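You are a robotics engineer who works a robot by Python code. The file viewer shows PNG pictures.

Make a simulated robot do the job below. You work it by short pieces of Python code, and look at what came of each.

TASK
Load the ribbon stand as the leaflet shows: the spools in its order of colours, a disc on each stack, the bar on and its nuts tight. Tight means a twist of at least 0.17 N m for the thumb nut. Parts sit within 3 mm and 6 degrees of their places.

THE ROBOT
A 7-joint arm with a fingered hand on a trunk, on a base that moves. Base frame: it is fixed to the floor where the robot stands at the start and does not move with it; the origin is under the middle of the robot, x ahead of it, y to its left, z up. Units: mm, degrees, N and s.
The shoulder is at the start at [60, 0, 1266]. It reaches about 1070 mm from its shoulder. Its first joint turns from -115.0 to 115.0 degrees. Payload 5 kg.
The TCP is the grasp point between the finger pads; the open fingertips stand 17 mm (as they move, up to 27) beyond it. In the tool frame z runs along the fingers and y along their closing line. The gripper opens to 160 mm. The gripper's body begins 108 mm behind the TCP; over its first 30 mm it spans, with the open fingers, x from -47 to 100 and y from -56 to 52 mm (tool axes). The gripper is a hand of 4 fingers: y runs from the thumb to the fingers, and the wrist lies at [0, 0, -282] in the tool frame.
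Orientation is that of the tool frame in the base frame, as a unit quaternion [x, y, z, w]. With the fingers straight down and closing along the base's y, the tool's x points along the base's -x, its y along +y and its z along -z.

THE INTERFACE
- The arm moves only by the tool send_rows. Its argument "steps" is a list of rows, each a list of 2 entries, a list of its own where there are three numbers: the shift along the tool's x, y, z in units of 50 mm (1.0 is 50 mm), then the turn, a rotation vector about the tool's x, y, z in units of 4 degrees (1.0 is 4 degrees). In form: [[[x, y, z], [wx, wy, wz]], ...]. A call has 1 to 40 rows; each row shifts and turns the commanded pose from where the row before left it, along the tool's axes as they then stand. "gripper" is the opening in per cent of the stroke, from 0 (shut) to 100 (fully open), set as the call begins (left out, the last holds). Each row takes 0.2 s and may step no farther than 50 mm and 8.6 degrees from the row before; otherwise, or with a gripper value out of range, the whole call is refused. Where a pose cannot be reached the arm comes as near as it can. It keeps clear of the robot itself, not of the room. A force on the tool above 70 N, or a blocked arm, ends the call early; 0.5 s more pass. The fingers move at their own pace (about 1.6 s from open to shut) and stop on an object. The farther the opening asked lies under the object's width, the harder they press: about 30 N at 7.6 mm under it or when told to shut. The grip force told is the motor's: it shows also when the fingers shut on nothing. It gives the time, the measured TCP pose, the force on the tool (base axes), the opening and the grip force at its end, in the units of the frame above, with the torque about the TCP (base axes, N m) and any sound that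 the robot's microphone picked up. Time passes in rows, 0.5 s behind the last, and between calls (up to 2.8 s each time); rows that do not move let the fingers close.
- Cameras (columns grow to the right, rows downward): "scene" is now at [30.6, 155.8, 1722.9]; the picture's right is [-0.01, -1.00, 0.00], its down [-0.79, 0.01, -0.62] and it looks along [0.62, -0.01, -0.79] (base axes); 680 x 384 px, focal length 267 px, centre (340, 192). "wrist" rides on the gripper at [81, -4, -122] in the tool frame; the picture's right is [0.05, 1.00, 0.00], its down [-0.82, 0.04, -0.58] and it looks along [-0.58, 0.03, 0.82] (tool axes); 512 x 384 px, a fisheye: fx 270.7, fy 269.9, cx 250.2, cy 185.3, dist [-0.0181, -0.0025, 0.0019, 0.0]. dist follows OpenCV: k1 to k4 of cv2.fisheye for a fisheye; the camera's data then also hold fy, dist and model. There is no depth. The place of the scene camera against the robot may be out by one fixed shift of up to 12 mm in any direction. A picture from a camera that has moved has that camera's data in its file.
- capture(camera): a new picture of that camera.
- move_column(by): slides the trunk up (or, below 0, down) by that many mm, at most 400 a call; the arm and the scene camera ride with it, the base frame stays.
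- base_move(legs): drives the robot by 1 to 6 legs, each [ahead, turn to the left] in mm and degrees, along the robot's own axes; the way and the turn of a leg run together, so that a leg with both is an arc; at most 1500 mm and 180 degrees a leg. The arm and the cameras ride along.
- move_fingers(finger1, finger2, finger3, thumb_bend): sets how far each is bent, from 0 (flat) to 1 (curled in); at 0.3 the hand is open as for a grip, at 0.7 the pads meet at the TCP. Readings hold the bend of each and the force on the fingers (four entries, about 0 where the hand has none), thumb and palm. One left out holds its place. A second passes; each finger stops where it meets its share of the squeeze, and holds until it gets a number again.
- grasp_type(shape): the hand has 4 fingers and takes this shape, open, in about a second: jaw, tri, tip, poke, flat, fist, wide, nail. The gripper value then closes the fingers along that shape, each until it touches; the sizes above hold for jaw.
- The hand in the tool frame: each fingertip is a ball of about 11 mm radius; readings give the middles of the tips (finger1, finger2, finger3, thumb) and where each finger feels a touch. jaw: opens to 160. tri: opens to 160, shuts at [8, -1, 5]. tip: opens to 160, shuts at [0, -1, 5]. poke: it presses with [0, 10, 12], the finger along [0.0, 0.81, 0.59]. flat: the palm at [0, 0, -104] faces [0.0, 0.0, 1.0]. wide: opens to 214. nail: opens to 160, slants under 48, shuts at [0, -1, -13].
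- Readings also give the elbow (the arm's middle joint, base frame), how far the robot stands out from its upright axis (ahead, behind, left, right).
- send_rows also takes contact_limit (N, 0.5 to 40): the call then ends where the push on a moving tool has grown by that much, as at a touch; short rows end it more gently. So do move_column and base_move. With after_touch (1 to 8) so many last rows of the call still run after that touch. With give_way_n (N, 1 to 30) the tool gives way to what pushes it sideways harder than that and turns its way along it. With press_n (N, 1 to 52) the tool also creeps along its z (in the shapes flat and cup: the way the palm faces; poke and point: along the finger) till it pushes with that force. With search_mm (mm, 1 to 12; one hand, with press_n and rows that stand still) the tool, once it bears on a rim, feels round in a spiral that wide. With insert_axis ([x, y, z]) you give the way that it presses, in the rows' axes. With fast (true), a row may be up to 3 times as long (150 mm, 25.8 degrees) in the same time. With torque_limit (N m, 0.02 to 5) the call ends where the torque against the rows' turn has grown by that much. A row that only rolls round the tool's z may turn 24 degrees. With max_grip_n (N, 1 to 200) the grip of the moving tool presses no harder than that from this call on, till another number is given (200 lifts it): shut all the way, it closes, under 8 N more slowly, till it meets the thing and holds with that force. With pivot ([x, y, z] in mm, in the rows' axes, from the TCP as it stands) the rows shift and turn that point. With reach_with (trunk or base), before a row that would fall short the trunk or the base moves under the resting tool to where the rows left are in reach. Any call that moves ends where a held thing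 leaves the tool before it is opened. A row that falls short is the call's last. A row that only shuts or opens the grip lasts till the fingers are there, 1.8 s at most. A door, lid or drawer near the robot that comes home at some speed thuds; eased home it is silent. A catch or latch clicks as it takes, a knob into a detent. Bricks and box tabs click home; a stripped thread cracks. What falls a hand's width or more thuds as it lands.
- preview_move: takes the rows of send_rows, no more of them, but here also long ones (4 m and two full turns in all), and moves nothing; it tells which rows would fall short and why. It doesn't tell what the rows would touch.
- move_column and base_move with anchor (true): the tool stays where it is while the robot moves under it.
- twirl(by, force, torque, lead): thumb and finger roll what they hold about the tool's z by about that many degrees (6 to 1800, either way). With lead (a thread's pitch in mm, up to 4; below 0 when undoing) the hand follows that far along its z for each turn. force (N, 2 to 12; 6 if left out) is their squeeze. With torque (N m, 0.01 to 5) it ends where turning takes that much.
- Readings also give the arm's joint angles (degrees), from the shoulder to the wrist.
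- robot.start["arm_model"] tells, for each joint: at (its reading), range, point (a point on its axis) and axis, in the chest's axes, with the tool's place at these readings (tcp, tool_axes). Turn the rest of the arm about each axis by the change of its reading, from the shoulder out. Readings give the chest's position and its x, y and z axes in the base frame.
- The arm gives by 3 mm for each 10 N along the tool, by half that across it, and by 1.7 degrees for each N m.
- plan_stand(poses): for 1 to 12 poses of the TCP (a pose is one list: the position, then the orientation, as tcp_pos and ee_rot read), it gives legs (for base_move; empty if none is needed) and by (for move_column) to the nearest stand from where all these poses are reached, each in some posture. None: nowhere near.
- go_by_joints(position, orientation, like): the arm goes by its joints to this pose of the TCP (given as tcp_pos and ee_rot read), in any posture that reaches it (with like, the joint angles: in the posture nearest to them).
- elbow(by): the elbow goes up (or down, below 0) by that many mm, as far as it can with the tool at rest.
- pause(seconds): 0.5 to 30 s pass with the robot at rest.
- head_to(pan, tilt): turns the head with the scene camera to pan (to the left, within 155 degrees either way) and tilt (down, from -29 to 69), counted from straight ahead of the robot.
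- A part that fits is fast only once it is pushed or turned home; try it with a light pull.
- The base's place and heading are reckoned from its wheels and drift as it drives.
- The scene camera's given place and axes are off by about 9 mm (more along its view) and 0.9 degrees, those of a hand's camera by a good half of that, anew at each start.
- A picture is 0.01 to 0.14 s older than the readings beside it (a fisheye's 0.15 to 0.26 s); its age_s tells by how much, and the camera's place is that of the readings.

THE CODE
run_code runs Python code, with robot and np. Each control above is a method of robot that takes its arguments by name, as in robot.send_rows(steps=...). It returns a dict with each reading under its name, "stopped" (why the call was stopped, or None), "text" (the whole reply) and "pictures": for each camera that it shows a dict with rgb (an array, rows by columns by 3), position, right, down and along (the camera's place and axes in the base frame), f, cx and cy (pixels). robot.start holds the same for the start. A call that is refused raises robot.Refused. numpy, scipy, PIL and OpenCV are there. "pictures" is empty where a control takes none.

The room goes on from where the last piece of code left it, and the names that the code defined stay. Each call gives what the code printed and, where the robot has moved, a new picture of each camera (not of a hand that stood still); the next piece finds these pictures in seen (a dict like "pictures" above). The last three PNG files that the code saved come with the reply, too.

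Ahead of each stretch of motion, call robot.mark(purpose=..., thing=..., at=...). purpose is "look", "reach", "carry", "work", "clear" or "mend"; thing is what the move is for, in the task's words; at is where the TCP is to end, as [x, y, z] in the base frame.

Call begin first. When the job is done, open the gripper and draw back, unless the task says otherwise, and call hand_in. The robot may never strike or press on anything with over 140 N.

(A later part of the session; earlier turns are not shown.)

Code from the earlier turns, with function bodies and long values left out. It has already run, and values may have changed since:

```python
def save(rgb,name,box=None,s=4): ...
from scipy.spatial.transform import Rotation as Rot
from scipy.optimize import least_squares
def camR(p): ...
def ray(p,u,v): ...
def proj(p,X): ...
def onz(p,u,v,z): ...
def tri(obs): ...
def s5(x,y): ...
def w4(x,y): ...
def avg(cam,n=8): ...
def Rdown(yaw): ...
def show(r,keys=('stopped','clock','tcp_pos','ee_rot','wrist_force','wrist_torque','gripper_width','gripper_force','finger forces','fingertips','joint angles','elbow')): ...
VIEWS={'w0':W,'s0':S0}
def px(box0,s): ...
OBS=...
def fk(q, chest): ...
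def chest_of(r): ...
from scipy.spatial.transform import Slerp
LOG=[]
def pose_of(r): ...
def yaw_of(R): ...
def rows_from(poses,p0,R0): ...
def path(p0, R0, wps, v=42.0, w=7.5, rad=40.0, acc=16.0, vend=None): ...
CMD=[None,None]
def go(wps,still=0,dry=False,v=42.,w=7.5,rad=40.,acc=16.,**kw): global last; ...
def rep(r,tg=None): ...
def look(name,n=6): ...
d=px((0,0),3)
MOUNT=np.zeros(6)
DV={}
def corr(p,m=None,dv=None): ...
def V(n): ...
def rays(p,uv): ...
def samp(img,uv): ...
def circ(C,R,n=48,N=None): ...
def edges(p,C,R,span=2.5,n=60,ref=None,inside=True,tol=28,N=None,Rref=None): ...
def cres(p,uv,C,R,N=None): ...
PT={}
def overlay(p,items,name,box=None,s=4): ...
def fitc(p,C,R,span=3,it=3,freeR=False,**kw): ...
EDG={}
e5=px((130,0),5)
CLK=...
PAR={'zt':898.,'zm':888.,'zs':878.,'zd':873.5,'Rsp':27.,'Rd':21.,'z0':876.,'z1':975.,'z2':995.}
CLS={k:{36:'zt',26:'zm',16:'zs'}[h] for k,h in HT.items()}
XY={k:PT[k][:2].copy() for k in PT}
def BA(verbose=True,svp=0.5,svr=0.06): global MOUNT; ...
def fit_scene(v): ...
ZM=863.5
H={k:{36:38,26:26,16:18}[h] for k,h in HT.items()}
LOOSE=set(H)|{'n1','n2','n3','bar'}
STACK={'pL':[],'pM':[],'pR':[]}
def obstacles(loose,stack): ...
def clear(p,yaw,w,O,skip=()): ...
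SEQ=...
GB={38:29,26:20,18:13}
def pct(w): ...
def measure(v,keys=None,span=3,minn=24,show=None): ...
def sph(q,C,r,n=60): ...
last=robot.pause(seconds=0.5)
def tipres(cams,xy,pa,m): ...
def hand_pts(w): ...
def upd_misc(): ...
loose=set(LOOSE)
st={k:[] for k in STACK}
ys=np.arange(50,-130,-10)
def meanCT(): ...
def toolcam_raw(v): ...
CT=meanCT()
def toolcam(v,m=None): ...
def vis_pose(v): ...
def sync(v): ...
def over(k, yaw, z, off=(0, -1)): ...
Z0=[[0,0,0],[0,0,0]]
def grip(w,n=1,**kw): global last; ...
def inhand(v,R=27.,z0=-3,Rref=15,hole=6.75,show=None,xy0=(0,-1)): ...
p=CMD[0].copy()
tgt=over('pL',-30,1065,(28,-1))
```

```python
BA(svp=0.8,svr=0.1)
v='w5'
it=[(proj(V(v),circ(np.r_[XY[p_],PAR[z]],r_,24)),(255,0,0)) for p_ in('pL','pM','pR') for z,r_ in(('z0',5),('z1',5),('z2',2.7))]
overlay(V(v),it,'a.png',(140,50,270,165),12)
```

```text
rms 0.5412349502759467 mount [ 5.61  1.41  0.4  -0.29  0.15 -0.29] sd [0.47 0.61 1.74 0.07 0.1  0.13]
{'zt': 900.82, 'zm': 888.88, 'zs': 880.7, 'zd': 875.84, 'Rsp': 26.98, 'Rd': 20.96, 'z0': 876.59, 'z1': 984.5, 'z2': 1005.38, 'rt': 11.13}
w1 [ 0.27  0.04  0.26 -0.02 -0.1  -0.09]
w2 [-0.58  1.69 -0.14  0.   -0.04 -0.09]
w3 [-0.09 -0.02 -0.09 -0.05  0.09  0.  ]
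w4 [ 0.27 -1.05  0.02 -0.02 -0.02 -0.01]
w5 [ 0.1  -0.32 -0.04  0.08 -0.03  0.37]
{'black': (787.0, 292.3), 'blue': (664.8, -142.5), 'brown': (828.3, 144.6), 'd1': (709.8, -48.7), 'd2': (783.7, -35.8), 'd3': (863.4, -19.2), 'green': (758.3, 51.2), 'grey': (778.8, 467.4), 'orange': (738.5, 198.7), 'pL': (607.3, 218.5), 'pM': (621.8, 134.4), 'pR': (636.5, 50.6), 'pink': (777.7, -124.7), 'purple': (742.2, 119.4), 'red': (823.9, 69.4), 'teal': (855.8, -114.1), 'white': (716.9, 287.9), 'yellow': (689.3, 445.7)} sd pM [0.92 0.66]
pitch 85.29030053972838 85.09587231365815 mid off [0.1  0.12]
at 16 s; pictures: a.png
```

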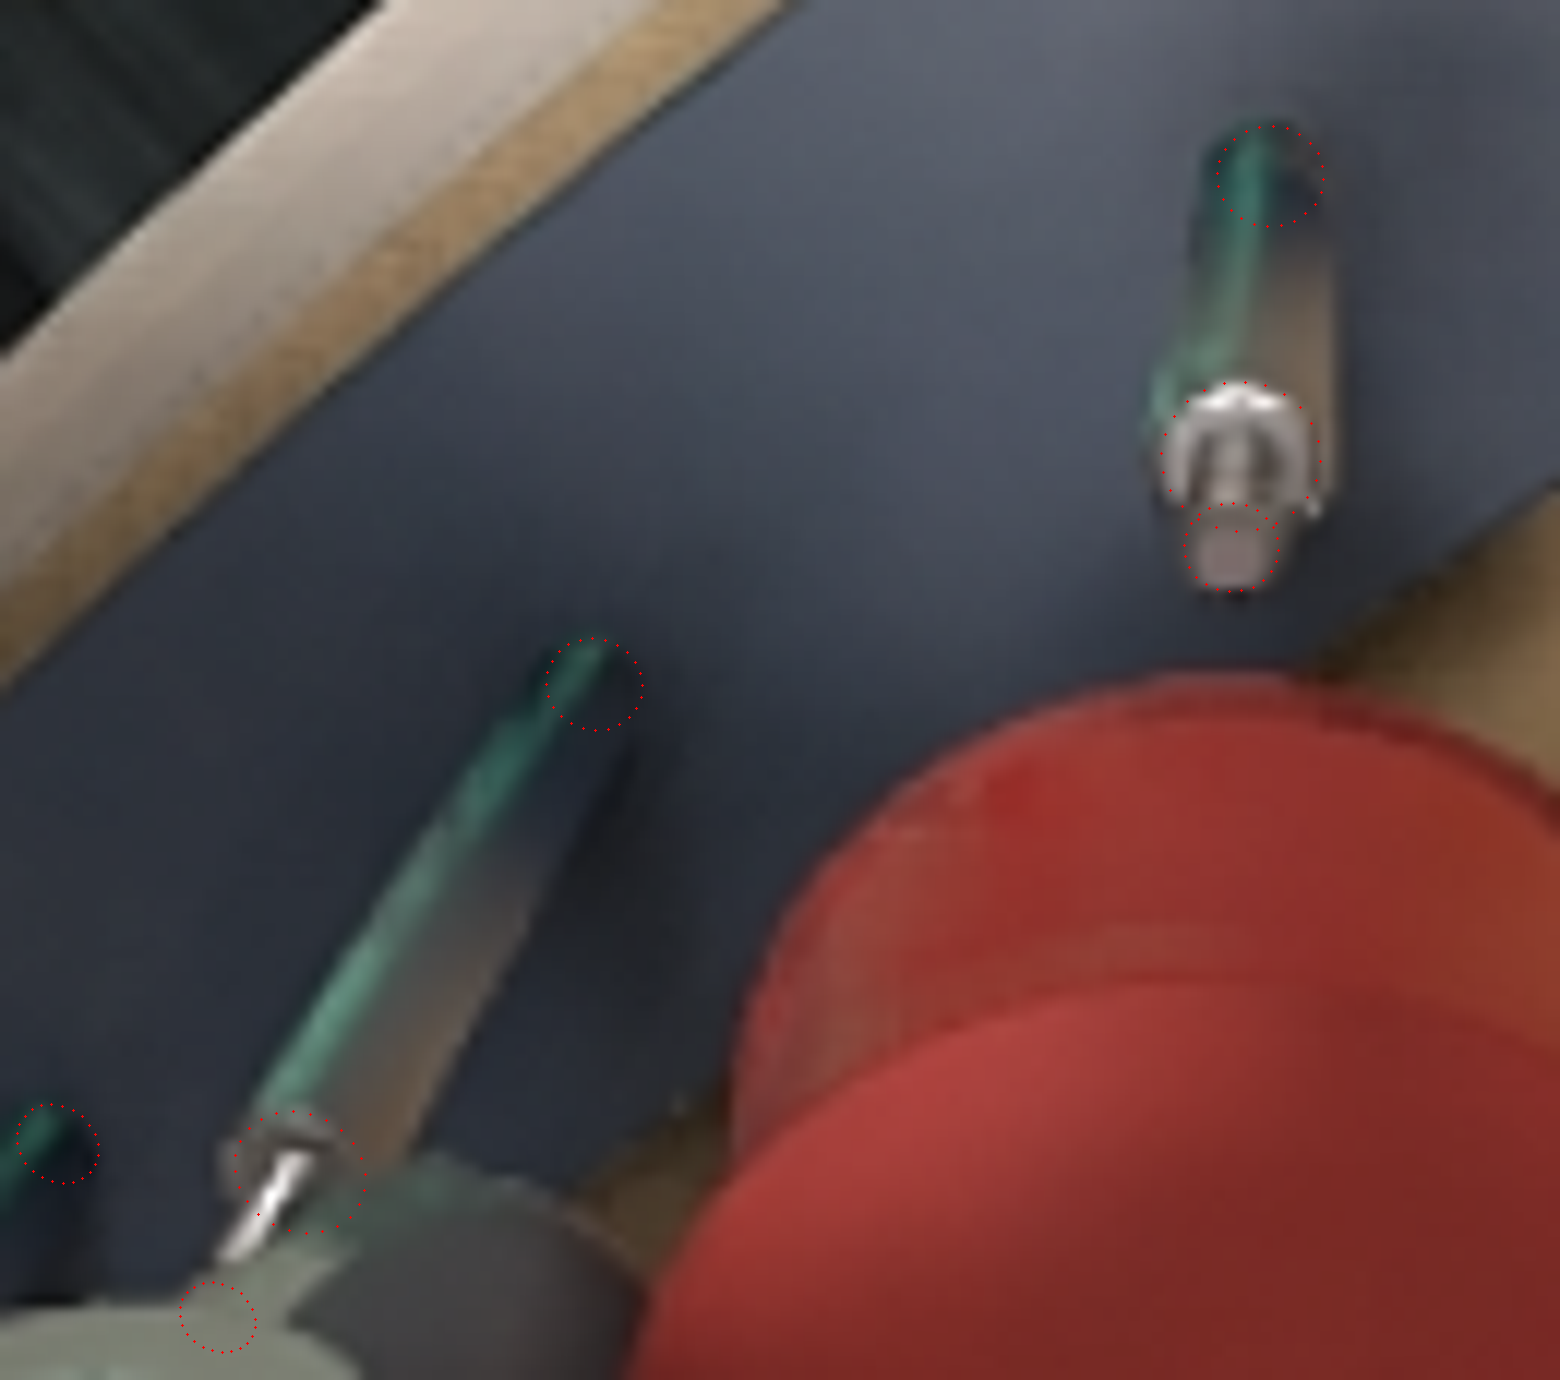

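```python
c12=px((140,50),12)
CLK.update({('w5','pL',0):c12(1263,180),('w5','pL',1):c12(1240,455),('w5','pL',2):c12(1232,552),('w5','pM',1):c12(296,1170)})
_BA=BA
def BA(verbose=False): _BA(verbose,svp=0.8,svr=0.12)
BA(); sync('w5'); Ch,Nh=inhand('w5')
yaw=-30; h=38
go([(over('pL',yaw,PAR['z2']+h+Ch[2]+12,Ch[:2]),yaw),(over('pL',yaw,PAR['z2']+h+Ch[2]+3,Ch[:2]),yaw)],v=20,acc=10,rad=8)
go([(over('pL',yaw,PAR['z0']+h+Ch[2]-3.5,Ch[:2]),yaw)],v=5,acc=5,contact_limit=5)
```

```text
vis [ 631.87  207.7  1064.93] yaw -29.72 tilt [-0.07  0.06] vis-read [1.27 1.5  0.93] vis-cmd [ 0.4   2.7  -0.07]
in hand [-0.23 -0.57 -2.3 ] tilt [-0.49 -0.71] n 53 med 0.16 hole 6.83
t16.8 stop=None tcp=[ 606.3  216.3 1042.9] yaw=-30.1 tilt=[-0.14 -0.08] F=[-0.2, 0.5, -1.4] T=[0.02, -0.04, 0.05] w=49.8 g=11.8 ff=[0.1, 10.6, 0.1, 0.0, 10.4, 0.1] q=[-44.0, 4.7, -29.2, 126.2, -12.7, 58.2, -50.6] err=[-1.16 -2.65 -1.28]
{'touch': [None, [0.3, 26.9, 6.3], None, [0.7, -26.8, 3.8]], "joints allow a turn about the tool's z of": [340.0, -120.0]}
t22.9 stop=stopped in row 28: the force on the tool changed by as much as was asked; the commanded pose now lies on the row's line, as far along as the tool got tcp=[608.  216.2 913. ] yaw=-30.1 tilt=[-0.11  0.03] F=[-0.2, 0.3, 1.8] T=[0.05, -0.04, -0.01] w=49.8 g=12.1 ff=[0.0, 12.2, 0.0, 0.1, 12.3, 0.1] q=[-39.3, 21.2, -25.8, 131.4, 8.8, 35.5, -57.6] err=[ 0.54 -2.75  4.02]
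{'touch': [None, [0.0, 26.4, 6.3], None, [1.1, -27.0, 3.8]], "joints allow a turn about the tool's z of": [320.0, -170.0], 'stopped in row 28': "the force on the tool changed by as much as was asked; the commanded pose now lies on the row's line, as far along as the tool got"}
at 23 s; pictures: scene, wrist
```

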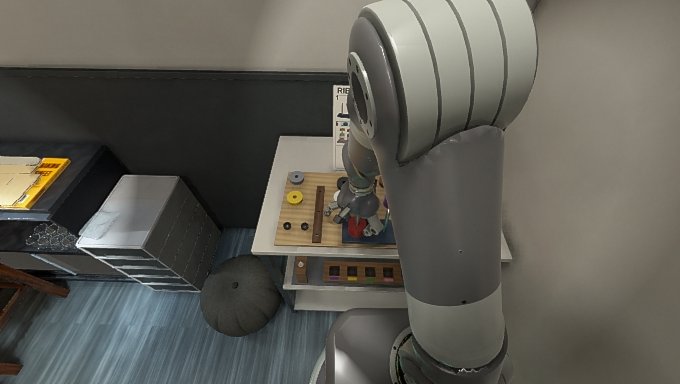

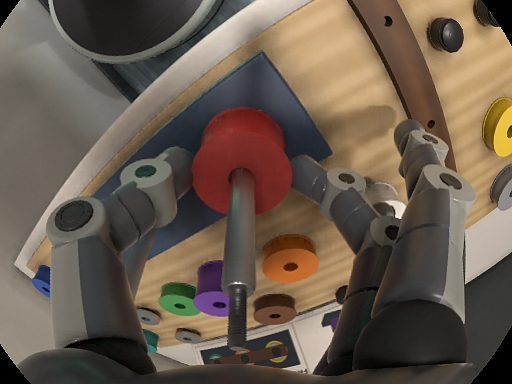

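```python
def look(name,n=6):
    p=avg('wrist',n); p['r']={k:v for k,v in last.items() if k!='pictures'}
    t,R=pose_of(last); p['pos_raw']=p['position']; p['position']=0.5*(p['position']+t+R.apply(CT[0])); VIEWS[name]=p
    return p
def check(wps,w,held=None,skip=(),**kw):
    p0,R0=CMD if CMD[0] is not None else pose_of(last)
    O=obstacles(LOOSE,STACK); best=(99,)
    for p,R in path(p0,R0,wps,v=8,w=1.5,acc=8,rad=kw.get('rad',40)):
        c=clear(p,yaw_of(R),w,O,skip)
        if c[0]<best[0]: best=(round(c[0],1),c[1],p)
        if held:
            for k,cc,r_,z in O:
                if k in skip: continue
                dr=np.linalg.norm(p[:2]-cc)-r_-held[0]; dz=p[2]-held[1]-z
                dd=max(dr,dz) if (dr<0 or dz<0) else np.hypot(dr,dz)
                if dd<best[0]: best=(round(dd,1),'held-'+k,p)
    print('path clearance',best); return best[0]
def go(wps,still=0,pre=0,dry=False,v=42.,w=7.5,rad=40.,acc=16.,**kw):
    global last
    p0,R0=CMD if CMD[0] is not None else pose_of(last)
    ps=path(p0,R0,wps,v,w,rad,acc)
    rows=[Z0]*pre+rows_from(ps,p0,R0)+[Z0]*still
    if dry:
        print(len(rows),robot.preview_move(steps=rows)['text']); return
    assert len(rows)<=40,len(rows)
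    last=robot.send_rows(steps=rows,**kw); LOG.append(last)
    if last['stopped']:
        CMD[0]=ps[-1][0].copy(); dirn=ps[-1][0]-(ps[-2][0] if len(ps)>1 else p0); dirn/=np.linalg.norm(dirn)+1e-9
        CMD[0]+=dirn*((pose_of(last)[0]-ps[-1][0])@dirn); CMD[1]=ps[-1][1] if len(wps)==1 and (R0.inv()*ps[-1][1]).magnitude()<0.03 else pose_of(last)[1]
    else: CMD[0],CMD[1]=ps[-1]
    rep(last,ps[-1]); return last
def rep(r,tg=None):
    p,R=pose_of(r)
    s=f"t{r['clock']} stop={str(r['stopped'])[:60]} tcp={p} yaw={yaw_of(R):.1f} tilt={np.degrees(R.apply([0,0,1])[:2])} F={r.get('mean force',r['wrist_force'])} T={r['wrist_torque']} w={r['gripper_width']} ff={r['finger forces']} q={r['joint angles']} elb={r['elbow']}"
    if tg is not None: s+=f" err={p-tg[0]}"
    print(s)
    ex=[k for k in r if k not in robot.start and k not in('touch','mean force') and not k.startswith(('joints allow','stopped in'))]
    if ex: print({k:r[k] for k in ex})
look('w6',8); Ch,Nh=inhand('w6'); save(VIEWS['w6']['rgb'],'b.png',(190,230,290,370),8)
STACK['pL'].append('red')
CMD[0]=np.r_[over('pL',-30,0,Ch[:2])[:2],913.5]; CMD[1]=Rdown(-30)
p=CMD[0].copy(); hov=over('purple',-45,955)
wps=[(np.r_[p[:2],1048],-30),(np.r_[p[:2]*.25+hov[:2]*.75,1030],-42),(hov,-45)]
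if check(wps,68,skip=('pLs',),rad=30)>5:
    robot.mark(purpose='clear',thing='red spool',at=[*p[:2],1048])
    grip(68)
    robot.mark(purpose='reach',thing='purple spool',at=[*XY['purple'],898])
    go(wps,still=1,rad=30)
    look('w7'); measure('w7',span=5,show='a.png'); BA(True); sync('w7')
```

```text
in hand [-0.09 -0.76 -2.66] tilt [-1.06 -0.02] n 54 med 0.11 hole 6.77
path clearance (np.float64(17.5), 'pL', array([607.67, 219.04, 919.01]))
t24.3 stop=None tcp=[607.9 216.2 912.5] yaw=-30.1 tilt=[-0.14 -0.08] F=[0.16, 0.04, 0.62] T=[-0.01, 0.0, -0.02] w=67.4 ff=[0.1, 0.0, 0.0, 0.0, 0.1, 0.0] q=[-39.3, 21.2, -25.8, 131.3, 8.8, 35.6, -57.6] elb=[380.7, 157.0, 1513.3]
[[29.9, 123.8, -13.8], [0.5, 44.4, 6.1], [-30.0, 124.2, -14.1], [0.2, -46.3, 4.4]] ['chest axes: [[0.9784, 0.2066, -0.0001], [-0.2066, 0.9784, -0.0001], [0.0, 0.0001, 1.0]]', 'head pan, tilt: [-0.5, 51.9]']
t27.1 stop=None tcp=[742.  115.4 954.9] yaw=-45.2 tilt=[0.15 0.06] F=[-0.1, 0.3, -0.5] T=[-0.01, 0.0, -0.01] w=67.5 ff=[0.1, 0.0, 0.0, 0.0, 0.0, 0.0] q=[-25.3, 28.1, -33.0, 113.6, 8.0, 51.4, -66.8] elb=[437.7, 147.8, 1492.0] err=[-0.96 -4.72 -0.1 ]
d3 [-0.61  0.15] 57 0.12; pink [-0.21  1.34] 31 0.15; teal [-0.73  1.56] 59 0.16; d2 [-0.01  0.37] 52 0.2; black [ 0.47 -2.15] 58 0.21; 
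rms 0.5421234156022832 mount [ 5.46  1.35 -0.42 -0.31  0.15 -0.26] sd [0.46 0.61 1.58 0.06 0.1  0.13]
{'zt': 901.1, 'zm': 889.1, 'zs': 880.95, 'zd': 876.16, 'Rsp': 27.0, 'Rd': 20.98, 'z0': 877.13, 'z1': 984.79, 'z2': 1005.89, 'rt': 11.06}
w1 [ 0.2   0.01  0.08 -0.04 -0.09 -0.11]
w2 [-0.46  1.48 -0.32  0.   -0.04 -0.1 ]
w3 [ 0.2  -0.22 -0.33 -0.07  0.11 -0.01]
w4 [ 0.52 -1.24 -0.25 -0.04 -0.01 -0.03]
w5 [ 0.38 -0.7  -0.16  0.1  -0.02  0.36]
w7 [-0.96  0.82  1.22 -0.04 -0.03  0.03]
{'black': (787.2, 292.0), 'blue': (664.5, -143.0), 'brown': (828.3, 144.1), 'd1': (709.6, -49.2), 'd2': (783.5, -36.4), 'd3': (863.2, -19.8), 'green': (758.2, 50.7), 'grey': (779.1, 467.4), 'orange': (738.5, 198.3), 'pL': (607.2, 218.1), 'pM': (621.5, 134.0), 'pR': (636.2, 50.2), 'pink': (777.5, -125.3), 'purple': (742.1, 119.0), 'red': (823.9, 68.8), 'teal': (855.7, -114.8), 'white': (716.9, 287.7), 'yellow': (689.4, 445.6)} sd pM [0.81 0.63]
pitch 85.28636879011252 85.11054196992217 mid off [0.19 0.12]
vis [742.86 116.81 955.83] yaw -45.02 tilt [0.22 0.  ] vis-read [0.86 1.41 0.93] vis-cmd [-0.1  -3.32  0.83]
at 27 s; pictures: scene, wrist, b.png, a.png
```

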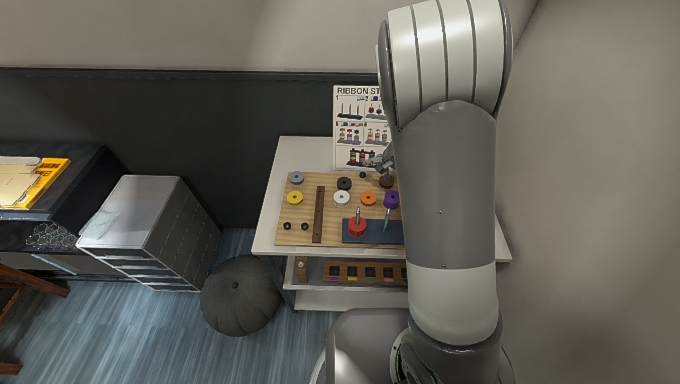

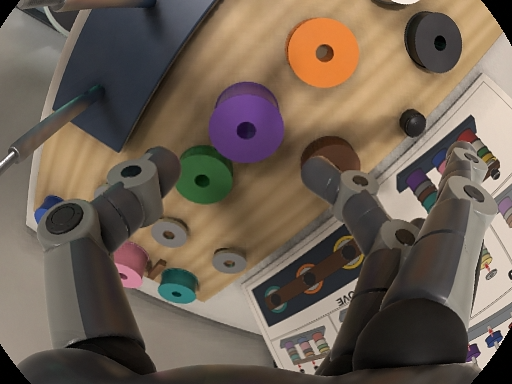

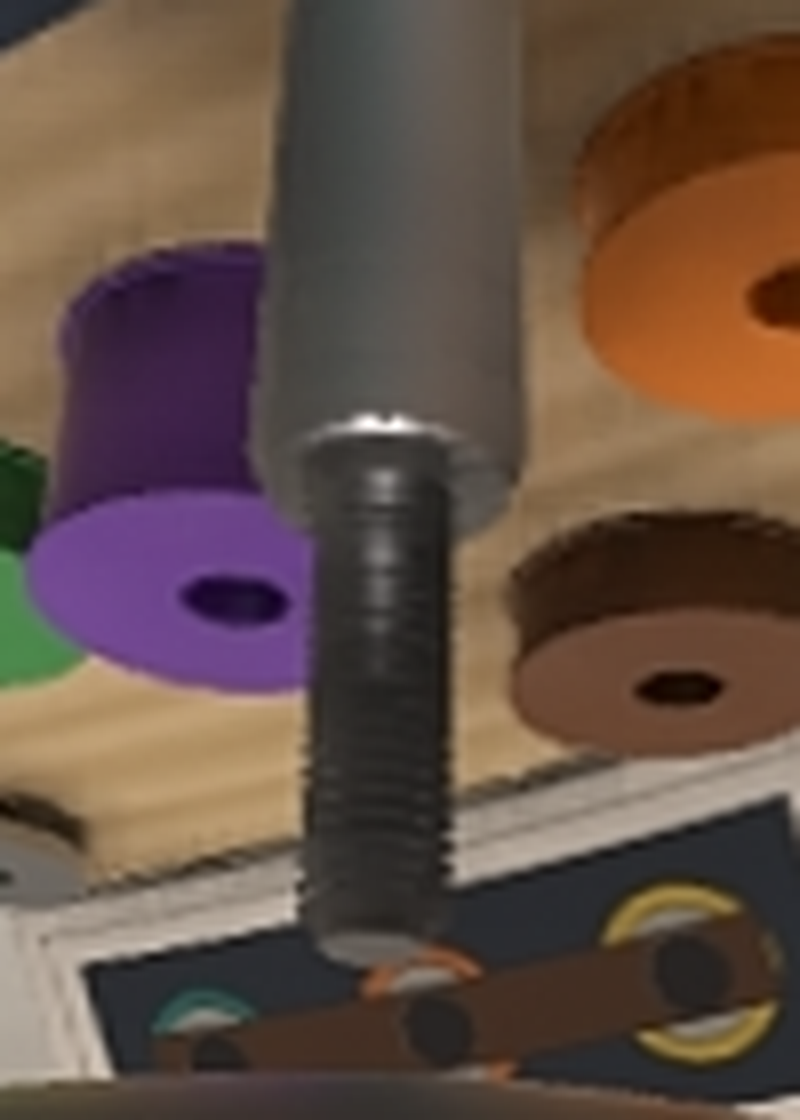

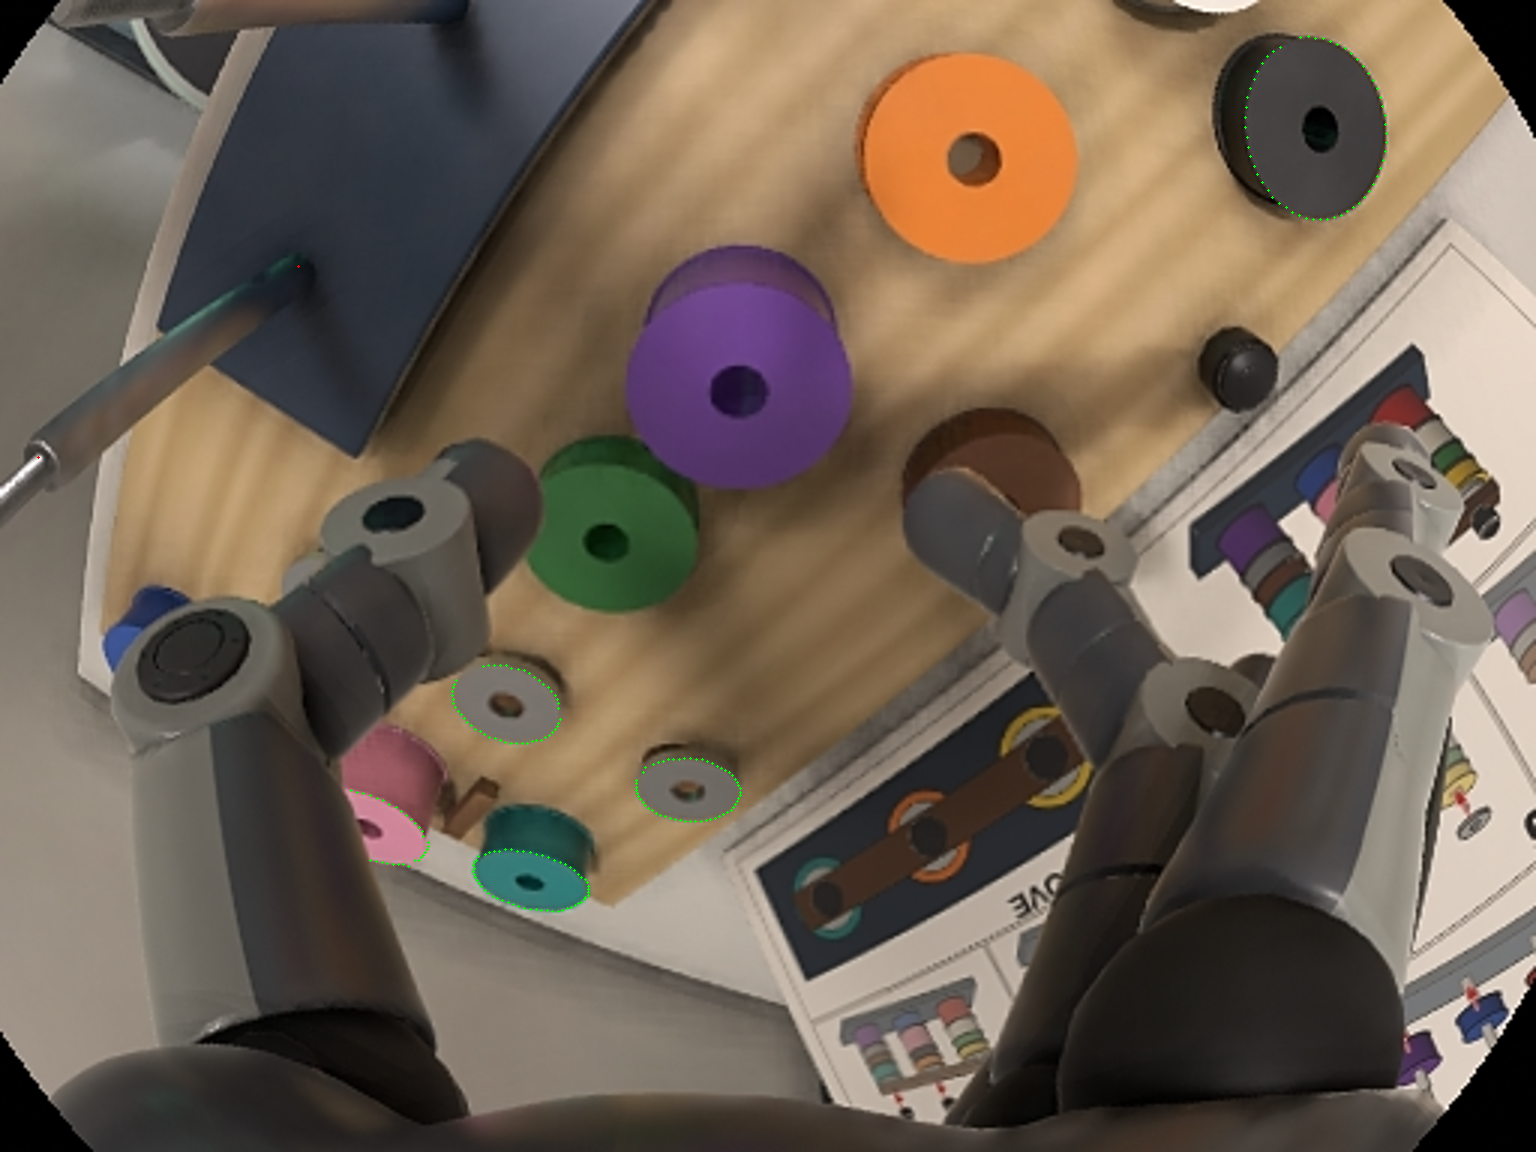

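```python
import time
def posefit(v):
    ks=[k for k in EDG if k[0]==v]; cs=[k for k in CLK if k[0]==v]
    def f(dv):
        c=corr(VIEWS[v],MOUNT,dv)
        return np.concatenate([dv[:3]/1.0,dv[3:]/0.15]+[cres(c,EDG[k],np.r_[XY[k[1]],PAR[CLS[k[1]]]],PAR['R'+k[2]])/0.45 for k in ks]+[(proj(c,np.r_[XY[k[1]],PAR['z%s'%k[2]]])[0]-CLK[k])/0.35 for k in cs])
    s=least_squares(f,DV.get(v,np.zeros(6)),loss='soft_l1',f_scale=2.); DV[v]=s.x; return s
def measure(v,keys=None,span=3,minn=24,show=None,emax=0.25,quiet=False):
    it=[]; msg=''
    for k in (keys or [k for k in LOOSE if k in CLS]):
        C=np.r_[XY[k],PAR[CLS[k]]]; isd=k[0]=='d'; t='d' if isd else 'sp'
        EDG.pop((v,k,t),None)
        uv=proj(V(v),C)[0]
        if not(5<uv[0]<507 and 5<uv[1]<340): continue
        C1,R,e_uv,e=fitc(V(v),C,PAR['R'+t],span=span,Rref=12 if isd else 15,freeR=True)
        if len(e_uv)<minn: continue
        C2,R2,uv2,e2=fitc(V(v),C1,6.7,span=1.5,it=2,inside=False,Rref=12 if isd else 15)
        ok=e<emax and len(uv2)>25 and np.linalg.norm(C2-C1)<1.0 and abs(R-PAR['R'+t])<0.6
        if ok: EDG[v,k,t]=e_uv; it.append((e_uv,(0,255,0))); msg+=f'{k}{np.round((C1-C)[:2],1)}{len(e_uv)} '
    if not quiet: print(msg)
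    for p_ in ('pL','pM','pR'):
        for z,r_ in(('z0',6),('z1',5),('z2',2.3)): it.append((proj(V(v),circ(np.r_[XY[p_],PAR[z]],r_,10)),(255,0,0)))
    if show: overlay(V(v),it,show,None,2.5)
def localize(v,show=None,full=False):
    measure(v,span=5,quiet=True); posefit(v); measure(v,span=2,quiet=True); posefit(v)
    if full: BA()
    measure(v,span=2,show=show); print(v,'DV',DV[v])
t0=time.time(); localize('w7'); localize('w5'); localize('w4',full=True); print(time.time()-t0); sync('w7')
NV=[7]
def nv():
    NV[0]+=1; return 'w%d'%NV[0]
def pick(k,yaw,gz,force=12):
    # gz: TCP height
    go([(over(k,yaw,gz),yaw)],v=25,acc=12)
    grip(0,max_grip_n=force)
    return last['finger forces'][1]>4 and last['finger forces'][4]>4
def carry(k,post,yaw,below,mid=None,off=28,zh=None,rad=50,lift=70):
    # below: how far the part's foot lies under the TCP
    LOOSE.discard(k); p=CMD[0].copy(); y0=yaw_of(CMD[1]); zh=zh or PAR['z2']+below+22
    tgt=over(post,yaw,zh,(off,-1))
    dist=np.linalg.norm(tgt[:2]-p[:2]); fr=min(0.4,50/dist)
    wps=[(p+[0,0,lift],y0)]+(mid or [(np.r_[p[:2]*(1-fr)+tgt[:2]*fr,zh],y0+(yaw-y0)*0.4)])+[(tgt,yaw)]
    c=check(wps,54,held=(27,below),rad=rad)
    return wps,c
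ok=pick('purple',-45,PAR['zt']-3); 
if ok:
    robot.mark(purpose='carry',thing='purple spool',at=[*XY['pR'],913])
    wps,c=carry('purple','pR',-45,35)
    if c>5:
        go(wps,still=1,rad=50); v=nv(); look(v); Ch,Nh=inhand(v); localize(v,show='a.png'); sync(v)
```

```text
green[0.1 0.1]44 d3[-0. -0.]55 pink[-0.  -0.2]30 teal[-0.1  0.1]59 orange[ 0. -0.]60 purple[-0.  0.]51 d2[-0.1 -0. ]54 black[-0.   0.1]58 
w7 DV [-0.89  0.96  1.34 -0.05  0.01  0.02]
green[0.1 0. ]47 brown[0.  0.2]44 teal[-0.1 -0.3]60 black[ 0.3 -0.3]39 grey[-0.1  0.1]57 yellow[0. 0.]60 
w5 DV [ 0.34 -0.77 -0.27  0.11 -0.03  0.38]
green[ 0. -0.]46 d3[0. 0.]52 orange[ 0.1 -0. ]38 purple[-0.  0.]60 d2[0. 0.]60 
w4 DV [ 0.52 -1.25 -0.27 -0.04 -0.01 -0.04]
22.421228170394897
vis [742.79 116.87 955.9 ] yaw -45.03 tilt [ 0.2  -0.01] vis-read [0.79 1.47 1.  ] vis-cmd [-0.07  0.06  0.07]
t28.5 stop=None tcp=[742.6 118.9 896.6] yaw=-44.9 tilt=[-0.04 -0.11] F=[-0.6, -0.3, -1.0] T=[-0.02, 0.0, -0.02] w=67.5 ff=[0.0, 0.0, 0.1, 0.0, 0.0, 0.0] q=[-22.1, 34.3, -28.6, 114.1, 14.4, 44.1, -67.6] elb=[473.0, 155.9, 1466.7] err=[-0.15 -0.74 -1.61]
t29.8 stop=None tcp=[742.5 118.8 896.9] yaw=-44.9 tilt=[-0.04 -0.11] F=[0.14, 0.12, 0.11] T=[-0.05, 0.0, 0.01] w=49.7 ff=[0.0, 8.3, 0.1, 0.0, 8.5, 0.0] q=[-22.0, 34.2, -28.6, 114.1, 14.5, 44.0, -67.7] elb=[473.0, 155.9, 1466.7]
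[[30.2, 120.6, -10.8], [0.4, 35.6, 6.6], [-29.7, 116.3, -6.3], [0.3, -36.0, 3.4]] ['chest axes: [[0.9784, 0.2066, -0.0001], [-0.2066, 0.9784, -0.0001], [0.0001, 0.0001, 1.0]]', 'head pan, tilt: [-0.5, 51.9]']
path clearance (np.float64(16.7), 'held-green', array([742.75, 119.64, 903.68]))
t32.1 stop=None tcp=[ 654.7   30.8 1062.6] yaw=-44.9 tilt=[-0.04 -0.11] F=[-0.1, -0.2, -1.3] T=[0.04, 0.01, -0.01] w=49.4 ff=[0.0, 10.9, 0.0, 0.1, 10.8, 0.0] q=[-27.8, 3.7, -41.2, 124.5, -13.6, 61.7, -64.8] elb=[317.7, 46.4, 1550.6] err=[-1.96 -0.26 -0.37]
in hand [ 0.05 -0.22 -3.92] tilt [-0.64 -0.9 ] n 45 med 0.08 hole 6.88
green[-0.1 -0. ]38 pink[ 0.1 -0.3]28 brown[-0.   0.4]37 teal[-0.   0.1]59 orange[ 0.1 -0. ]59 white[ 0.1 -0.2]39 black[-0.1  0.1]57 
w8 DV [ 0.26  0.43  0.87  0.05 -0.18  0.03]
vis [ 657.03   32.33 1063.94] yaw -44.92 tilt [0.15 0.04] vis-read [2.33 1.53 1.34] vis-cmd [0.37 1.28 0.97]
at 32 s; pictures: scene, wrist, a.png
```

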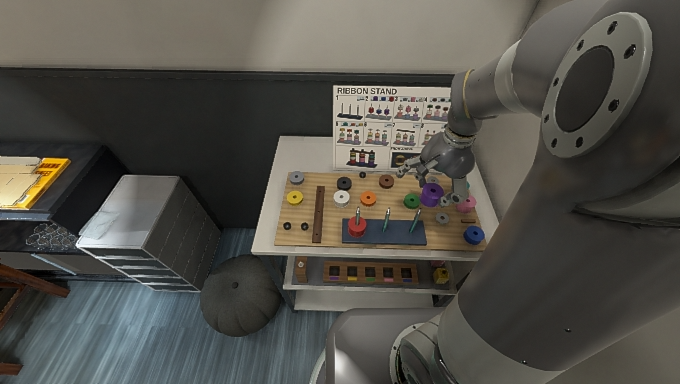

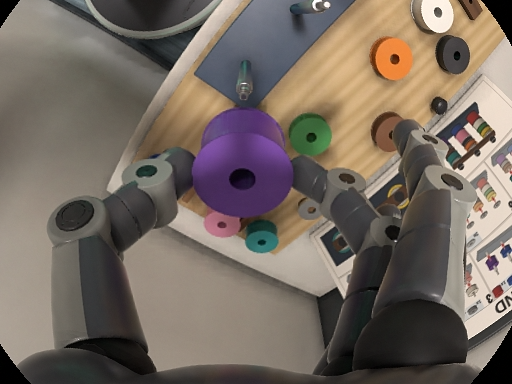

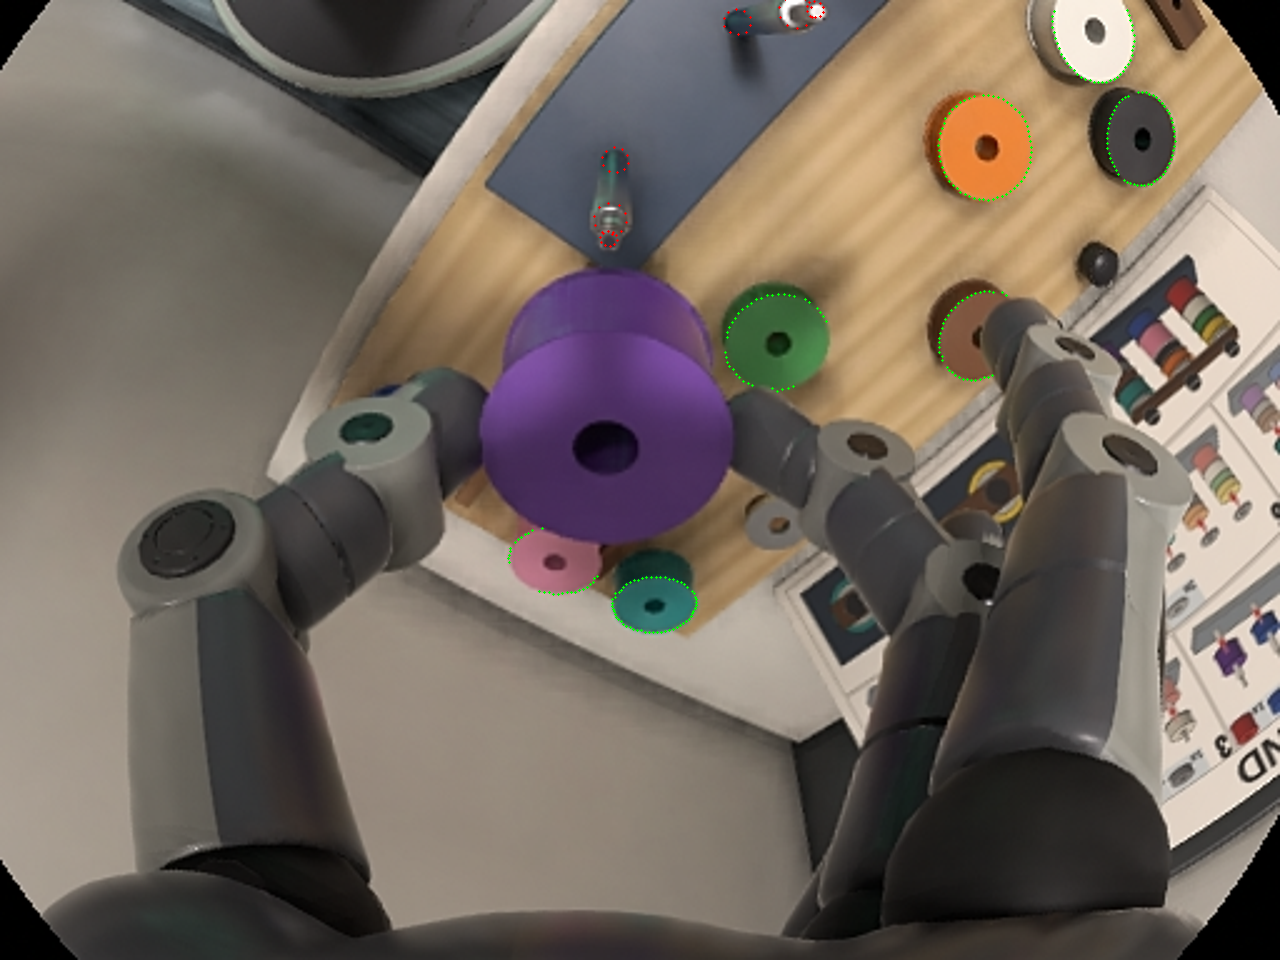

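```python
def top_of(post): return PAR['z0']+sum(H[j] for j in STACK[post])
def put(k,post,yaw,Ch,lim=5,extra=3.5):
    h=H[k]
    go([(over(post,yaw,PAR['z2']+h+Ch[2]+12,Ch[:2]),yaw),(over(post,yaw,PAR['z2']+h+Ch[2]+3,Ch[:2]),yaw)],v=20,acc=10,rad=8)
    z_above=CMD[0][2]; zr=last['tcp_pos'][2]
    seat=top_of(post)+h+Ch[2]
    go([(over(post,yaw,seat-extra,Ch[:2]),yaw)],v=5,acc=5,contact_limit=lim)
    z=z_above+last['tcp_pos'][2]-zr; CMD[0][2]=z
    print('seat expected',round(seat,1),'reached',round(z,1),'stopped',bool(last['stopped']))
    return abs(z-seat)<3
def leave(k,post,nxt,yaw2,zh,wopen=68,mid=None,name=None,zup=1048,xy=None,thing=None):
    STACK[post].append(k); p=CMD[0].copy(); y0=yaw_of(CMD[1]); hov=over(nxt if xy is None else xy,yaw2,zh)
    dist=np.linalg.norm(hov[:2]-p[:2]); fr=max(0.7,1-50/dist)
    wps=[(np.r_[p[:2],zup],y0)]+(mid or [(np.r_[p[:2]*(1-fr)+hov[:2]*fr,1030],y0+(yaw2-y0)*0.85)])+[(hov,yaw2)]
    if check(wps,wopen,skip=(post+'s',),rad=30)<4: return None
    robot.mark(purpose='clear',thing=name or k+' spool',at=[*p[:2],zup])
    grip(wopen)
    robot.mark(purpose='reach',thing=thing or nxt+' spool',at=[*hov[:2],zh-55])
    go(wps,still=1,rad=30)
    v=nv(); look(v); localize(v,show='a.png'); sync(v); return v
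def postzoom(v,post,name='b.png'):
    c=proj(V(v),np.r_[XY[post],PAR['z1']])[0]; box=(int(c[0])-30,int(c[1])-40,int(c[0])+30,int(c[1])+30)
    overlay(V(v),[(proj(V(v),circ(np.r_[XY[post],PAR[z]],r_,24)),(255,0,0)) for z,r_ in(('z0',6),('z1',5),('z2',2.3))],name,box,10); return box
print(postzoom(v,'pR'))
if put('purple','pR',-45,Ch):
    leave('purple','pR','blue',-35,945)
```

```text
(213, 47, 273, 117)
t33.2 stop=None tcp=[ 635.    49.5 1042.9] yaw=-44.9 tilt=[-0.04 -0.11] F=[0.0, 0.4, -0.5] T=[0.03, 0.0, -0.01] w=49.4 ff=[0.0, 10.9, 0.0, 0.1, 10.9, 0.1] q=[-29.4, 2.5, -39.6, 129.2, -13.3, 57.1, -59.7] elb=[311.4, 43.7, 1553.6] err=[-1.35 -0.77 -0.15]
t39.3 stop=stopped in row 28: the force on the tool changed by as much  tcp=[636.1  49.3 910.9] yaw=-45.0 tilt=[ 0.11 -0.04] F=[0.3, 0.3, 1.3] T=[0.08, -0.07, -0.01] w=50.1 ff=[0.1, 12.1, 0.0, 0.1, 11.9, 0.1] q=[-20.9, 21.0, -33.1, 134.2, 14.3, 34.5, -72.7] elb=[414.4, 109.3, 1517.0] err=[-0.25 -0.97  3.1 ]
seat expected 911.3 reached 911.0 stopped True
path clearance (np.float64(14.6), 'pR', array([636.35,  50.27, 916.6 ]))
t40.8 stop=None tcp=[634.4  50.2 911.5] yaw=-45.0 tilt=[-0.04 -0.11] F=[0.3, -0.03, 0.28] T=[0.02, 0.03, 0.0] w=67.9 ff=[0.0, 0.0, 0.1, 0.1, 0.0, 0.0] q=[-21.0, 21.0, -33.1, 134.4, 14.2, 34.5, -72.5] elb=[414.4, 109.3, 1517.0]
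[[30.3, 123.7, -13.2], [0.1, 44.0, 5.8], [-30.0, 123.0, -14.3], [0.9, -45.9, 3.9]] ['chest axes: [[0.9784, 0.2066, -0.0001], [-0.2066, 0.9784, -0.0001], [0.0, 0.0001, 1.0]]', 'head pan, tilt: [-0.5, 51.9]']
t43.8 stop=None tcp=[ 663.2 -142.6  947.8] yaw=-35.0 tilt=[-0.4  -0.12] F=[0.0, -0.4, -0.2] T=[-0.01, 0.0, -0.01] w=68.1 ff=[0.0, 0.0, 0.0, 0.1, 0.0, 0.0] q=[0.5, 25.2, -40.2, 122.2, 12.0, 47.8, -112.5] elb=[453.3, 47.4, 1506.2] err=[-1.77 -0.39  2.8 ]
green[ 0.1 -0. ]52 blue[-0. -0.]47 d1[-0.1  0. ]39 teal[0.1 0.3]29 d2[-0.1  0. ]56 
w9 DV [ 0.03 -0.35 -0.4  -0.09  0.05 -0.16]
vis [ 663.79 -142.81  947.58] yaw -35.18 tilt [-0.45 -0.03] vis-read [ 0.59 -0.21 -0.22] vis-cmd [-1.17 -0.61  2.58]
at 44 s; pictures: scene, wrist, b.png, a.png
```

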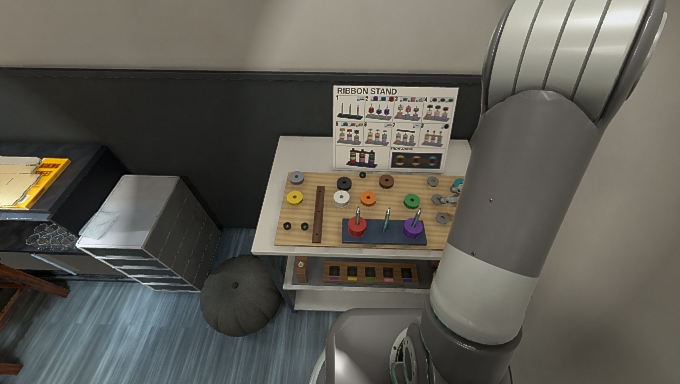

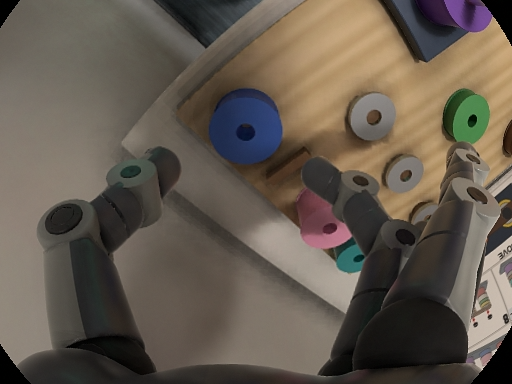

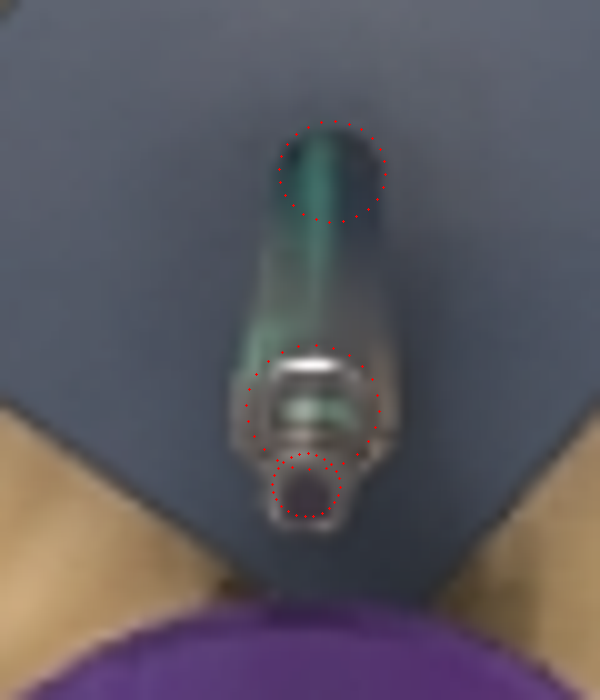

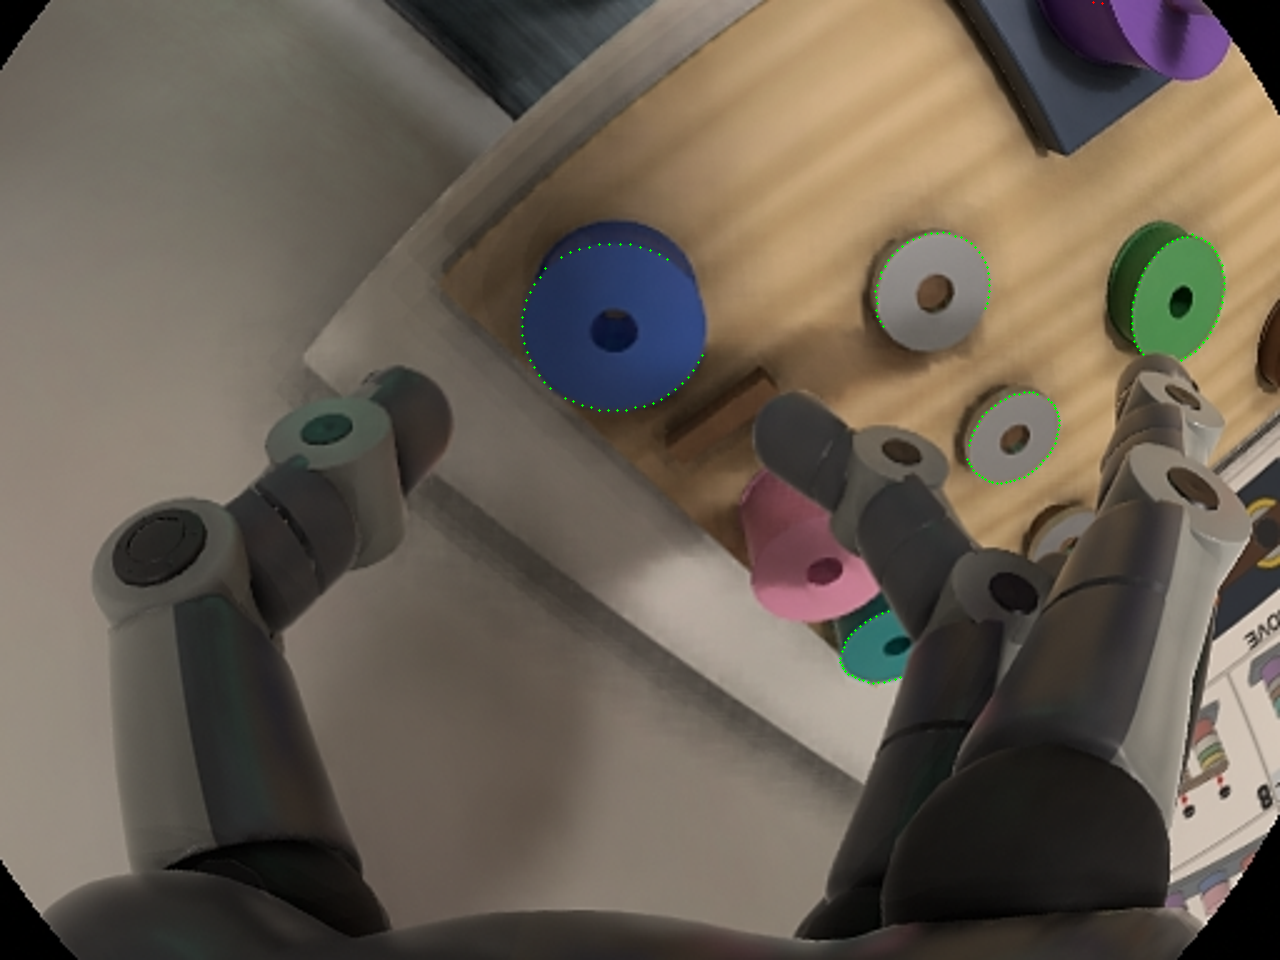

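```python
def hand_pts(w):
    out=[]
    uy,uz=(122,-11) if w>60 else (111,-4)
    chains=[[(0,46,-104,15),(0,max(66,w/2+36),-54,14),(0,w/2+25,-13,13),(0,w/2+10,5,11)],
            [(0,-44,-104,17),(0,-75,-54,16),(0,-w/2-23,-15,14),(0,-w/2-12.5,4.5,11)]]+[[(x,46,-104,15),(x,89,-63,14),(x,uy-7,uz-22,13),(x,uy,uz,11)] for x in(30,-30)]
    for ch in chains:
        for a_,b_ in zip(ch[:-1],ch[1:]):
            for t in np.linspace(0,1,7): out.append(np.array(a_)*(1-t)+np.array(b_)*t)
    for x in (-40,-20,0,20,40,65,90):
        for y in (-40,-20,0,20,40): out.append([x,y,-114 if x<50 else -118,10])
    return np.array(out,float)
def pickclear(k,yaw,gz):
    O=obstacles(LOOSE,STACK); return [clear(over(k,yaw,gz),yaw,w,O,(k,)) for w in(68,50)]
def fetch(k,yaw,gz,post,yaw2,**kw):
    global Ch,Nh,v
    pc=pickclear(k,yaw,gz); print('pick clearance',pc)
    if min(pc)[0]<1.5: return False
    if not pick(k,yaw,gz): return False
    below=gz-ZM
    robot.mark(purpose='carry',thing=k+' spool',at=[*XY[post],top_of(post)+below])
    wps,c=carry(k,post,yaw2,below,**kw)
    if c<1.5: return False
    go(wps,still=1,rad=kw.get('rad',50)); v=nv(); look(v); Ch,Nh=inhand(v,z0=gz-PAR[CLS[k]]); localize(v,show='a.png'); sync(v); postzoom(v,post); return True
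ZM=863.1
print(fetch('blue',-35,889,'pM',-48,lift=90))
```

```text
pick clearance [(np.float64(13.116124855718251), 'd1'), (np.float64(5.899999999999977), 'd1')]
t45.1 stop=None tcp=[ 665.2 -143.7  888.8] yaw=-35.2 tilt=[-0.07  0.14] F=[-0.3, -0.5, 0.2] T=[0.0, 0.02, -0.01] w=68.1 ff=[0.1, 0.0, 0.0, 0.1, 0.0, 0.1] q=[5.3, 32.2, -34.8, 123.0, 22.8, 39.6, -117.2] elb=[491.2, 37.6, 1477.8] err=[ 0.23 -1.49 -0.2 ]
t46.4 stop=None tcp=[ 664.3 -143.4  889.2] yaw=-35.2 tilt=[0.03 0.11] F=[-0.05, 0.15, -0.08] T=[0.0, 0.02, -0.01] w=50.0 ff=[0.1, 6.7, 0.0, 0.0, 6.7, 0.0] q=[5.3, 32.1, -34.8, 123.0, 22.8, 39.6, -117.2] elb=[494.0, 36.1, 1478.6]
[[30.0, 119.8, -11.3], [0.2, 35.8, 5.6], [-30.8, 119.4, -11.0], [0.5, -37.1, 4.0]] ['chest axes: [[0.9784, 0.2066, -0.0001], [-0.2066, 0.9784, 0.0], [0.0001, 0.0, 1.0]]', 'head pan, tilt: [-0.5, 51.9]']
path clearance (np.float64(11.4), 'd1', array([ 664.97, -142.21,  894.52]))
t49.4 stop=None tcp=[ 641.2  112.1 1053.4] yaw=-47.8 tilt=[ 0.21 -0.09] F=[0.4, 0.5, -1.0] T=[0.0, 0.04, -0.01] w=48.5 ff=[0.1, 11.0, 0.0, 0.0, 11.0, 0.0] q=[-33.6, 3.2, -34.7, 126.5, -13.7, 59.3, -48.5] elb=[313.6, 56.8, 1553.6] err=[ 0.27 -1.76 -0.47]
in hand [ 0.98 -0.68 -0.13] tilt [-0.2  -0.62] n 40 med 0.15 hole 6.86
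d3[-0.2  0.4]53 pink[-0.  -0.2]58 brown[ 0.3 -0.2]35 teal[-0.2  0.1]58 orange[-0. -0.]45 white[ 0.  -0.1]59 black[-0.1  0.1]58 
w10 DV [ 0.25 -0.63 -0.75 -0.25  0.   -0.08]
vis [ 641.21  111.88 1053.36] yaw -47.78 tilt [ 0.21 -0.24] vis-read [ 0.01 -0.22 -0.04] vis-cmd [ 0.27 -1.98 -0.52]
True
at 49 s; pictures: scene, wrist, a.png, b.png
```

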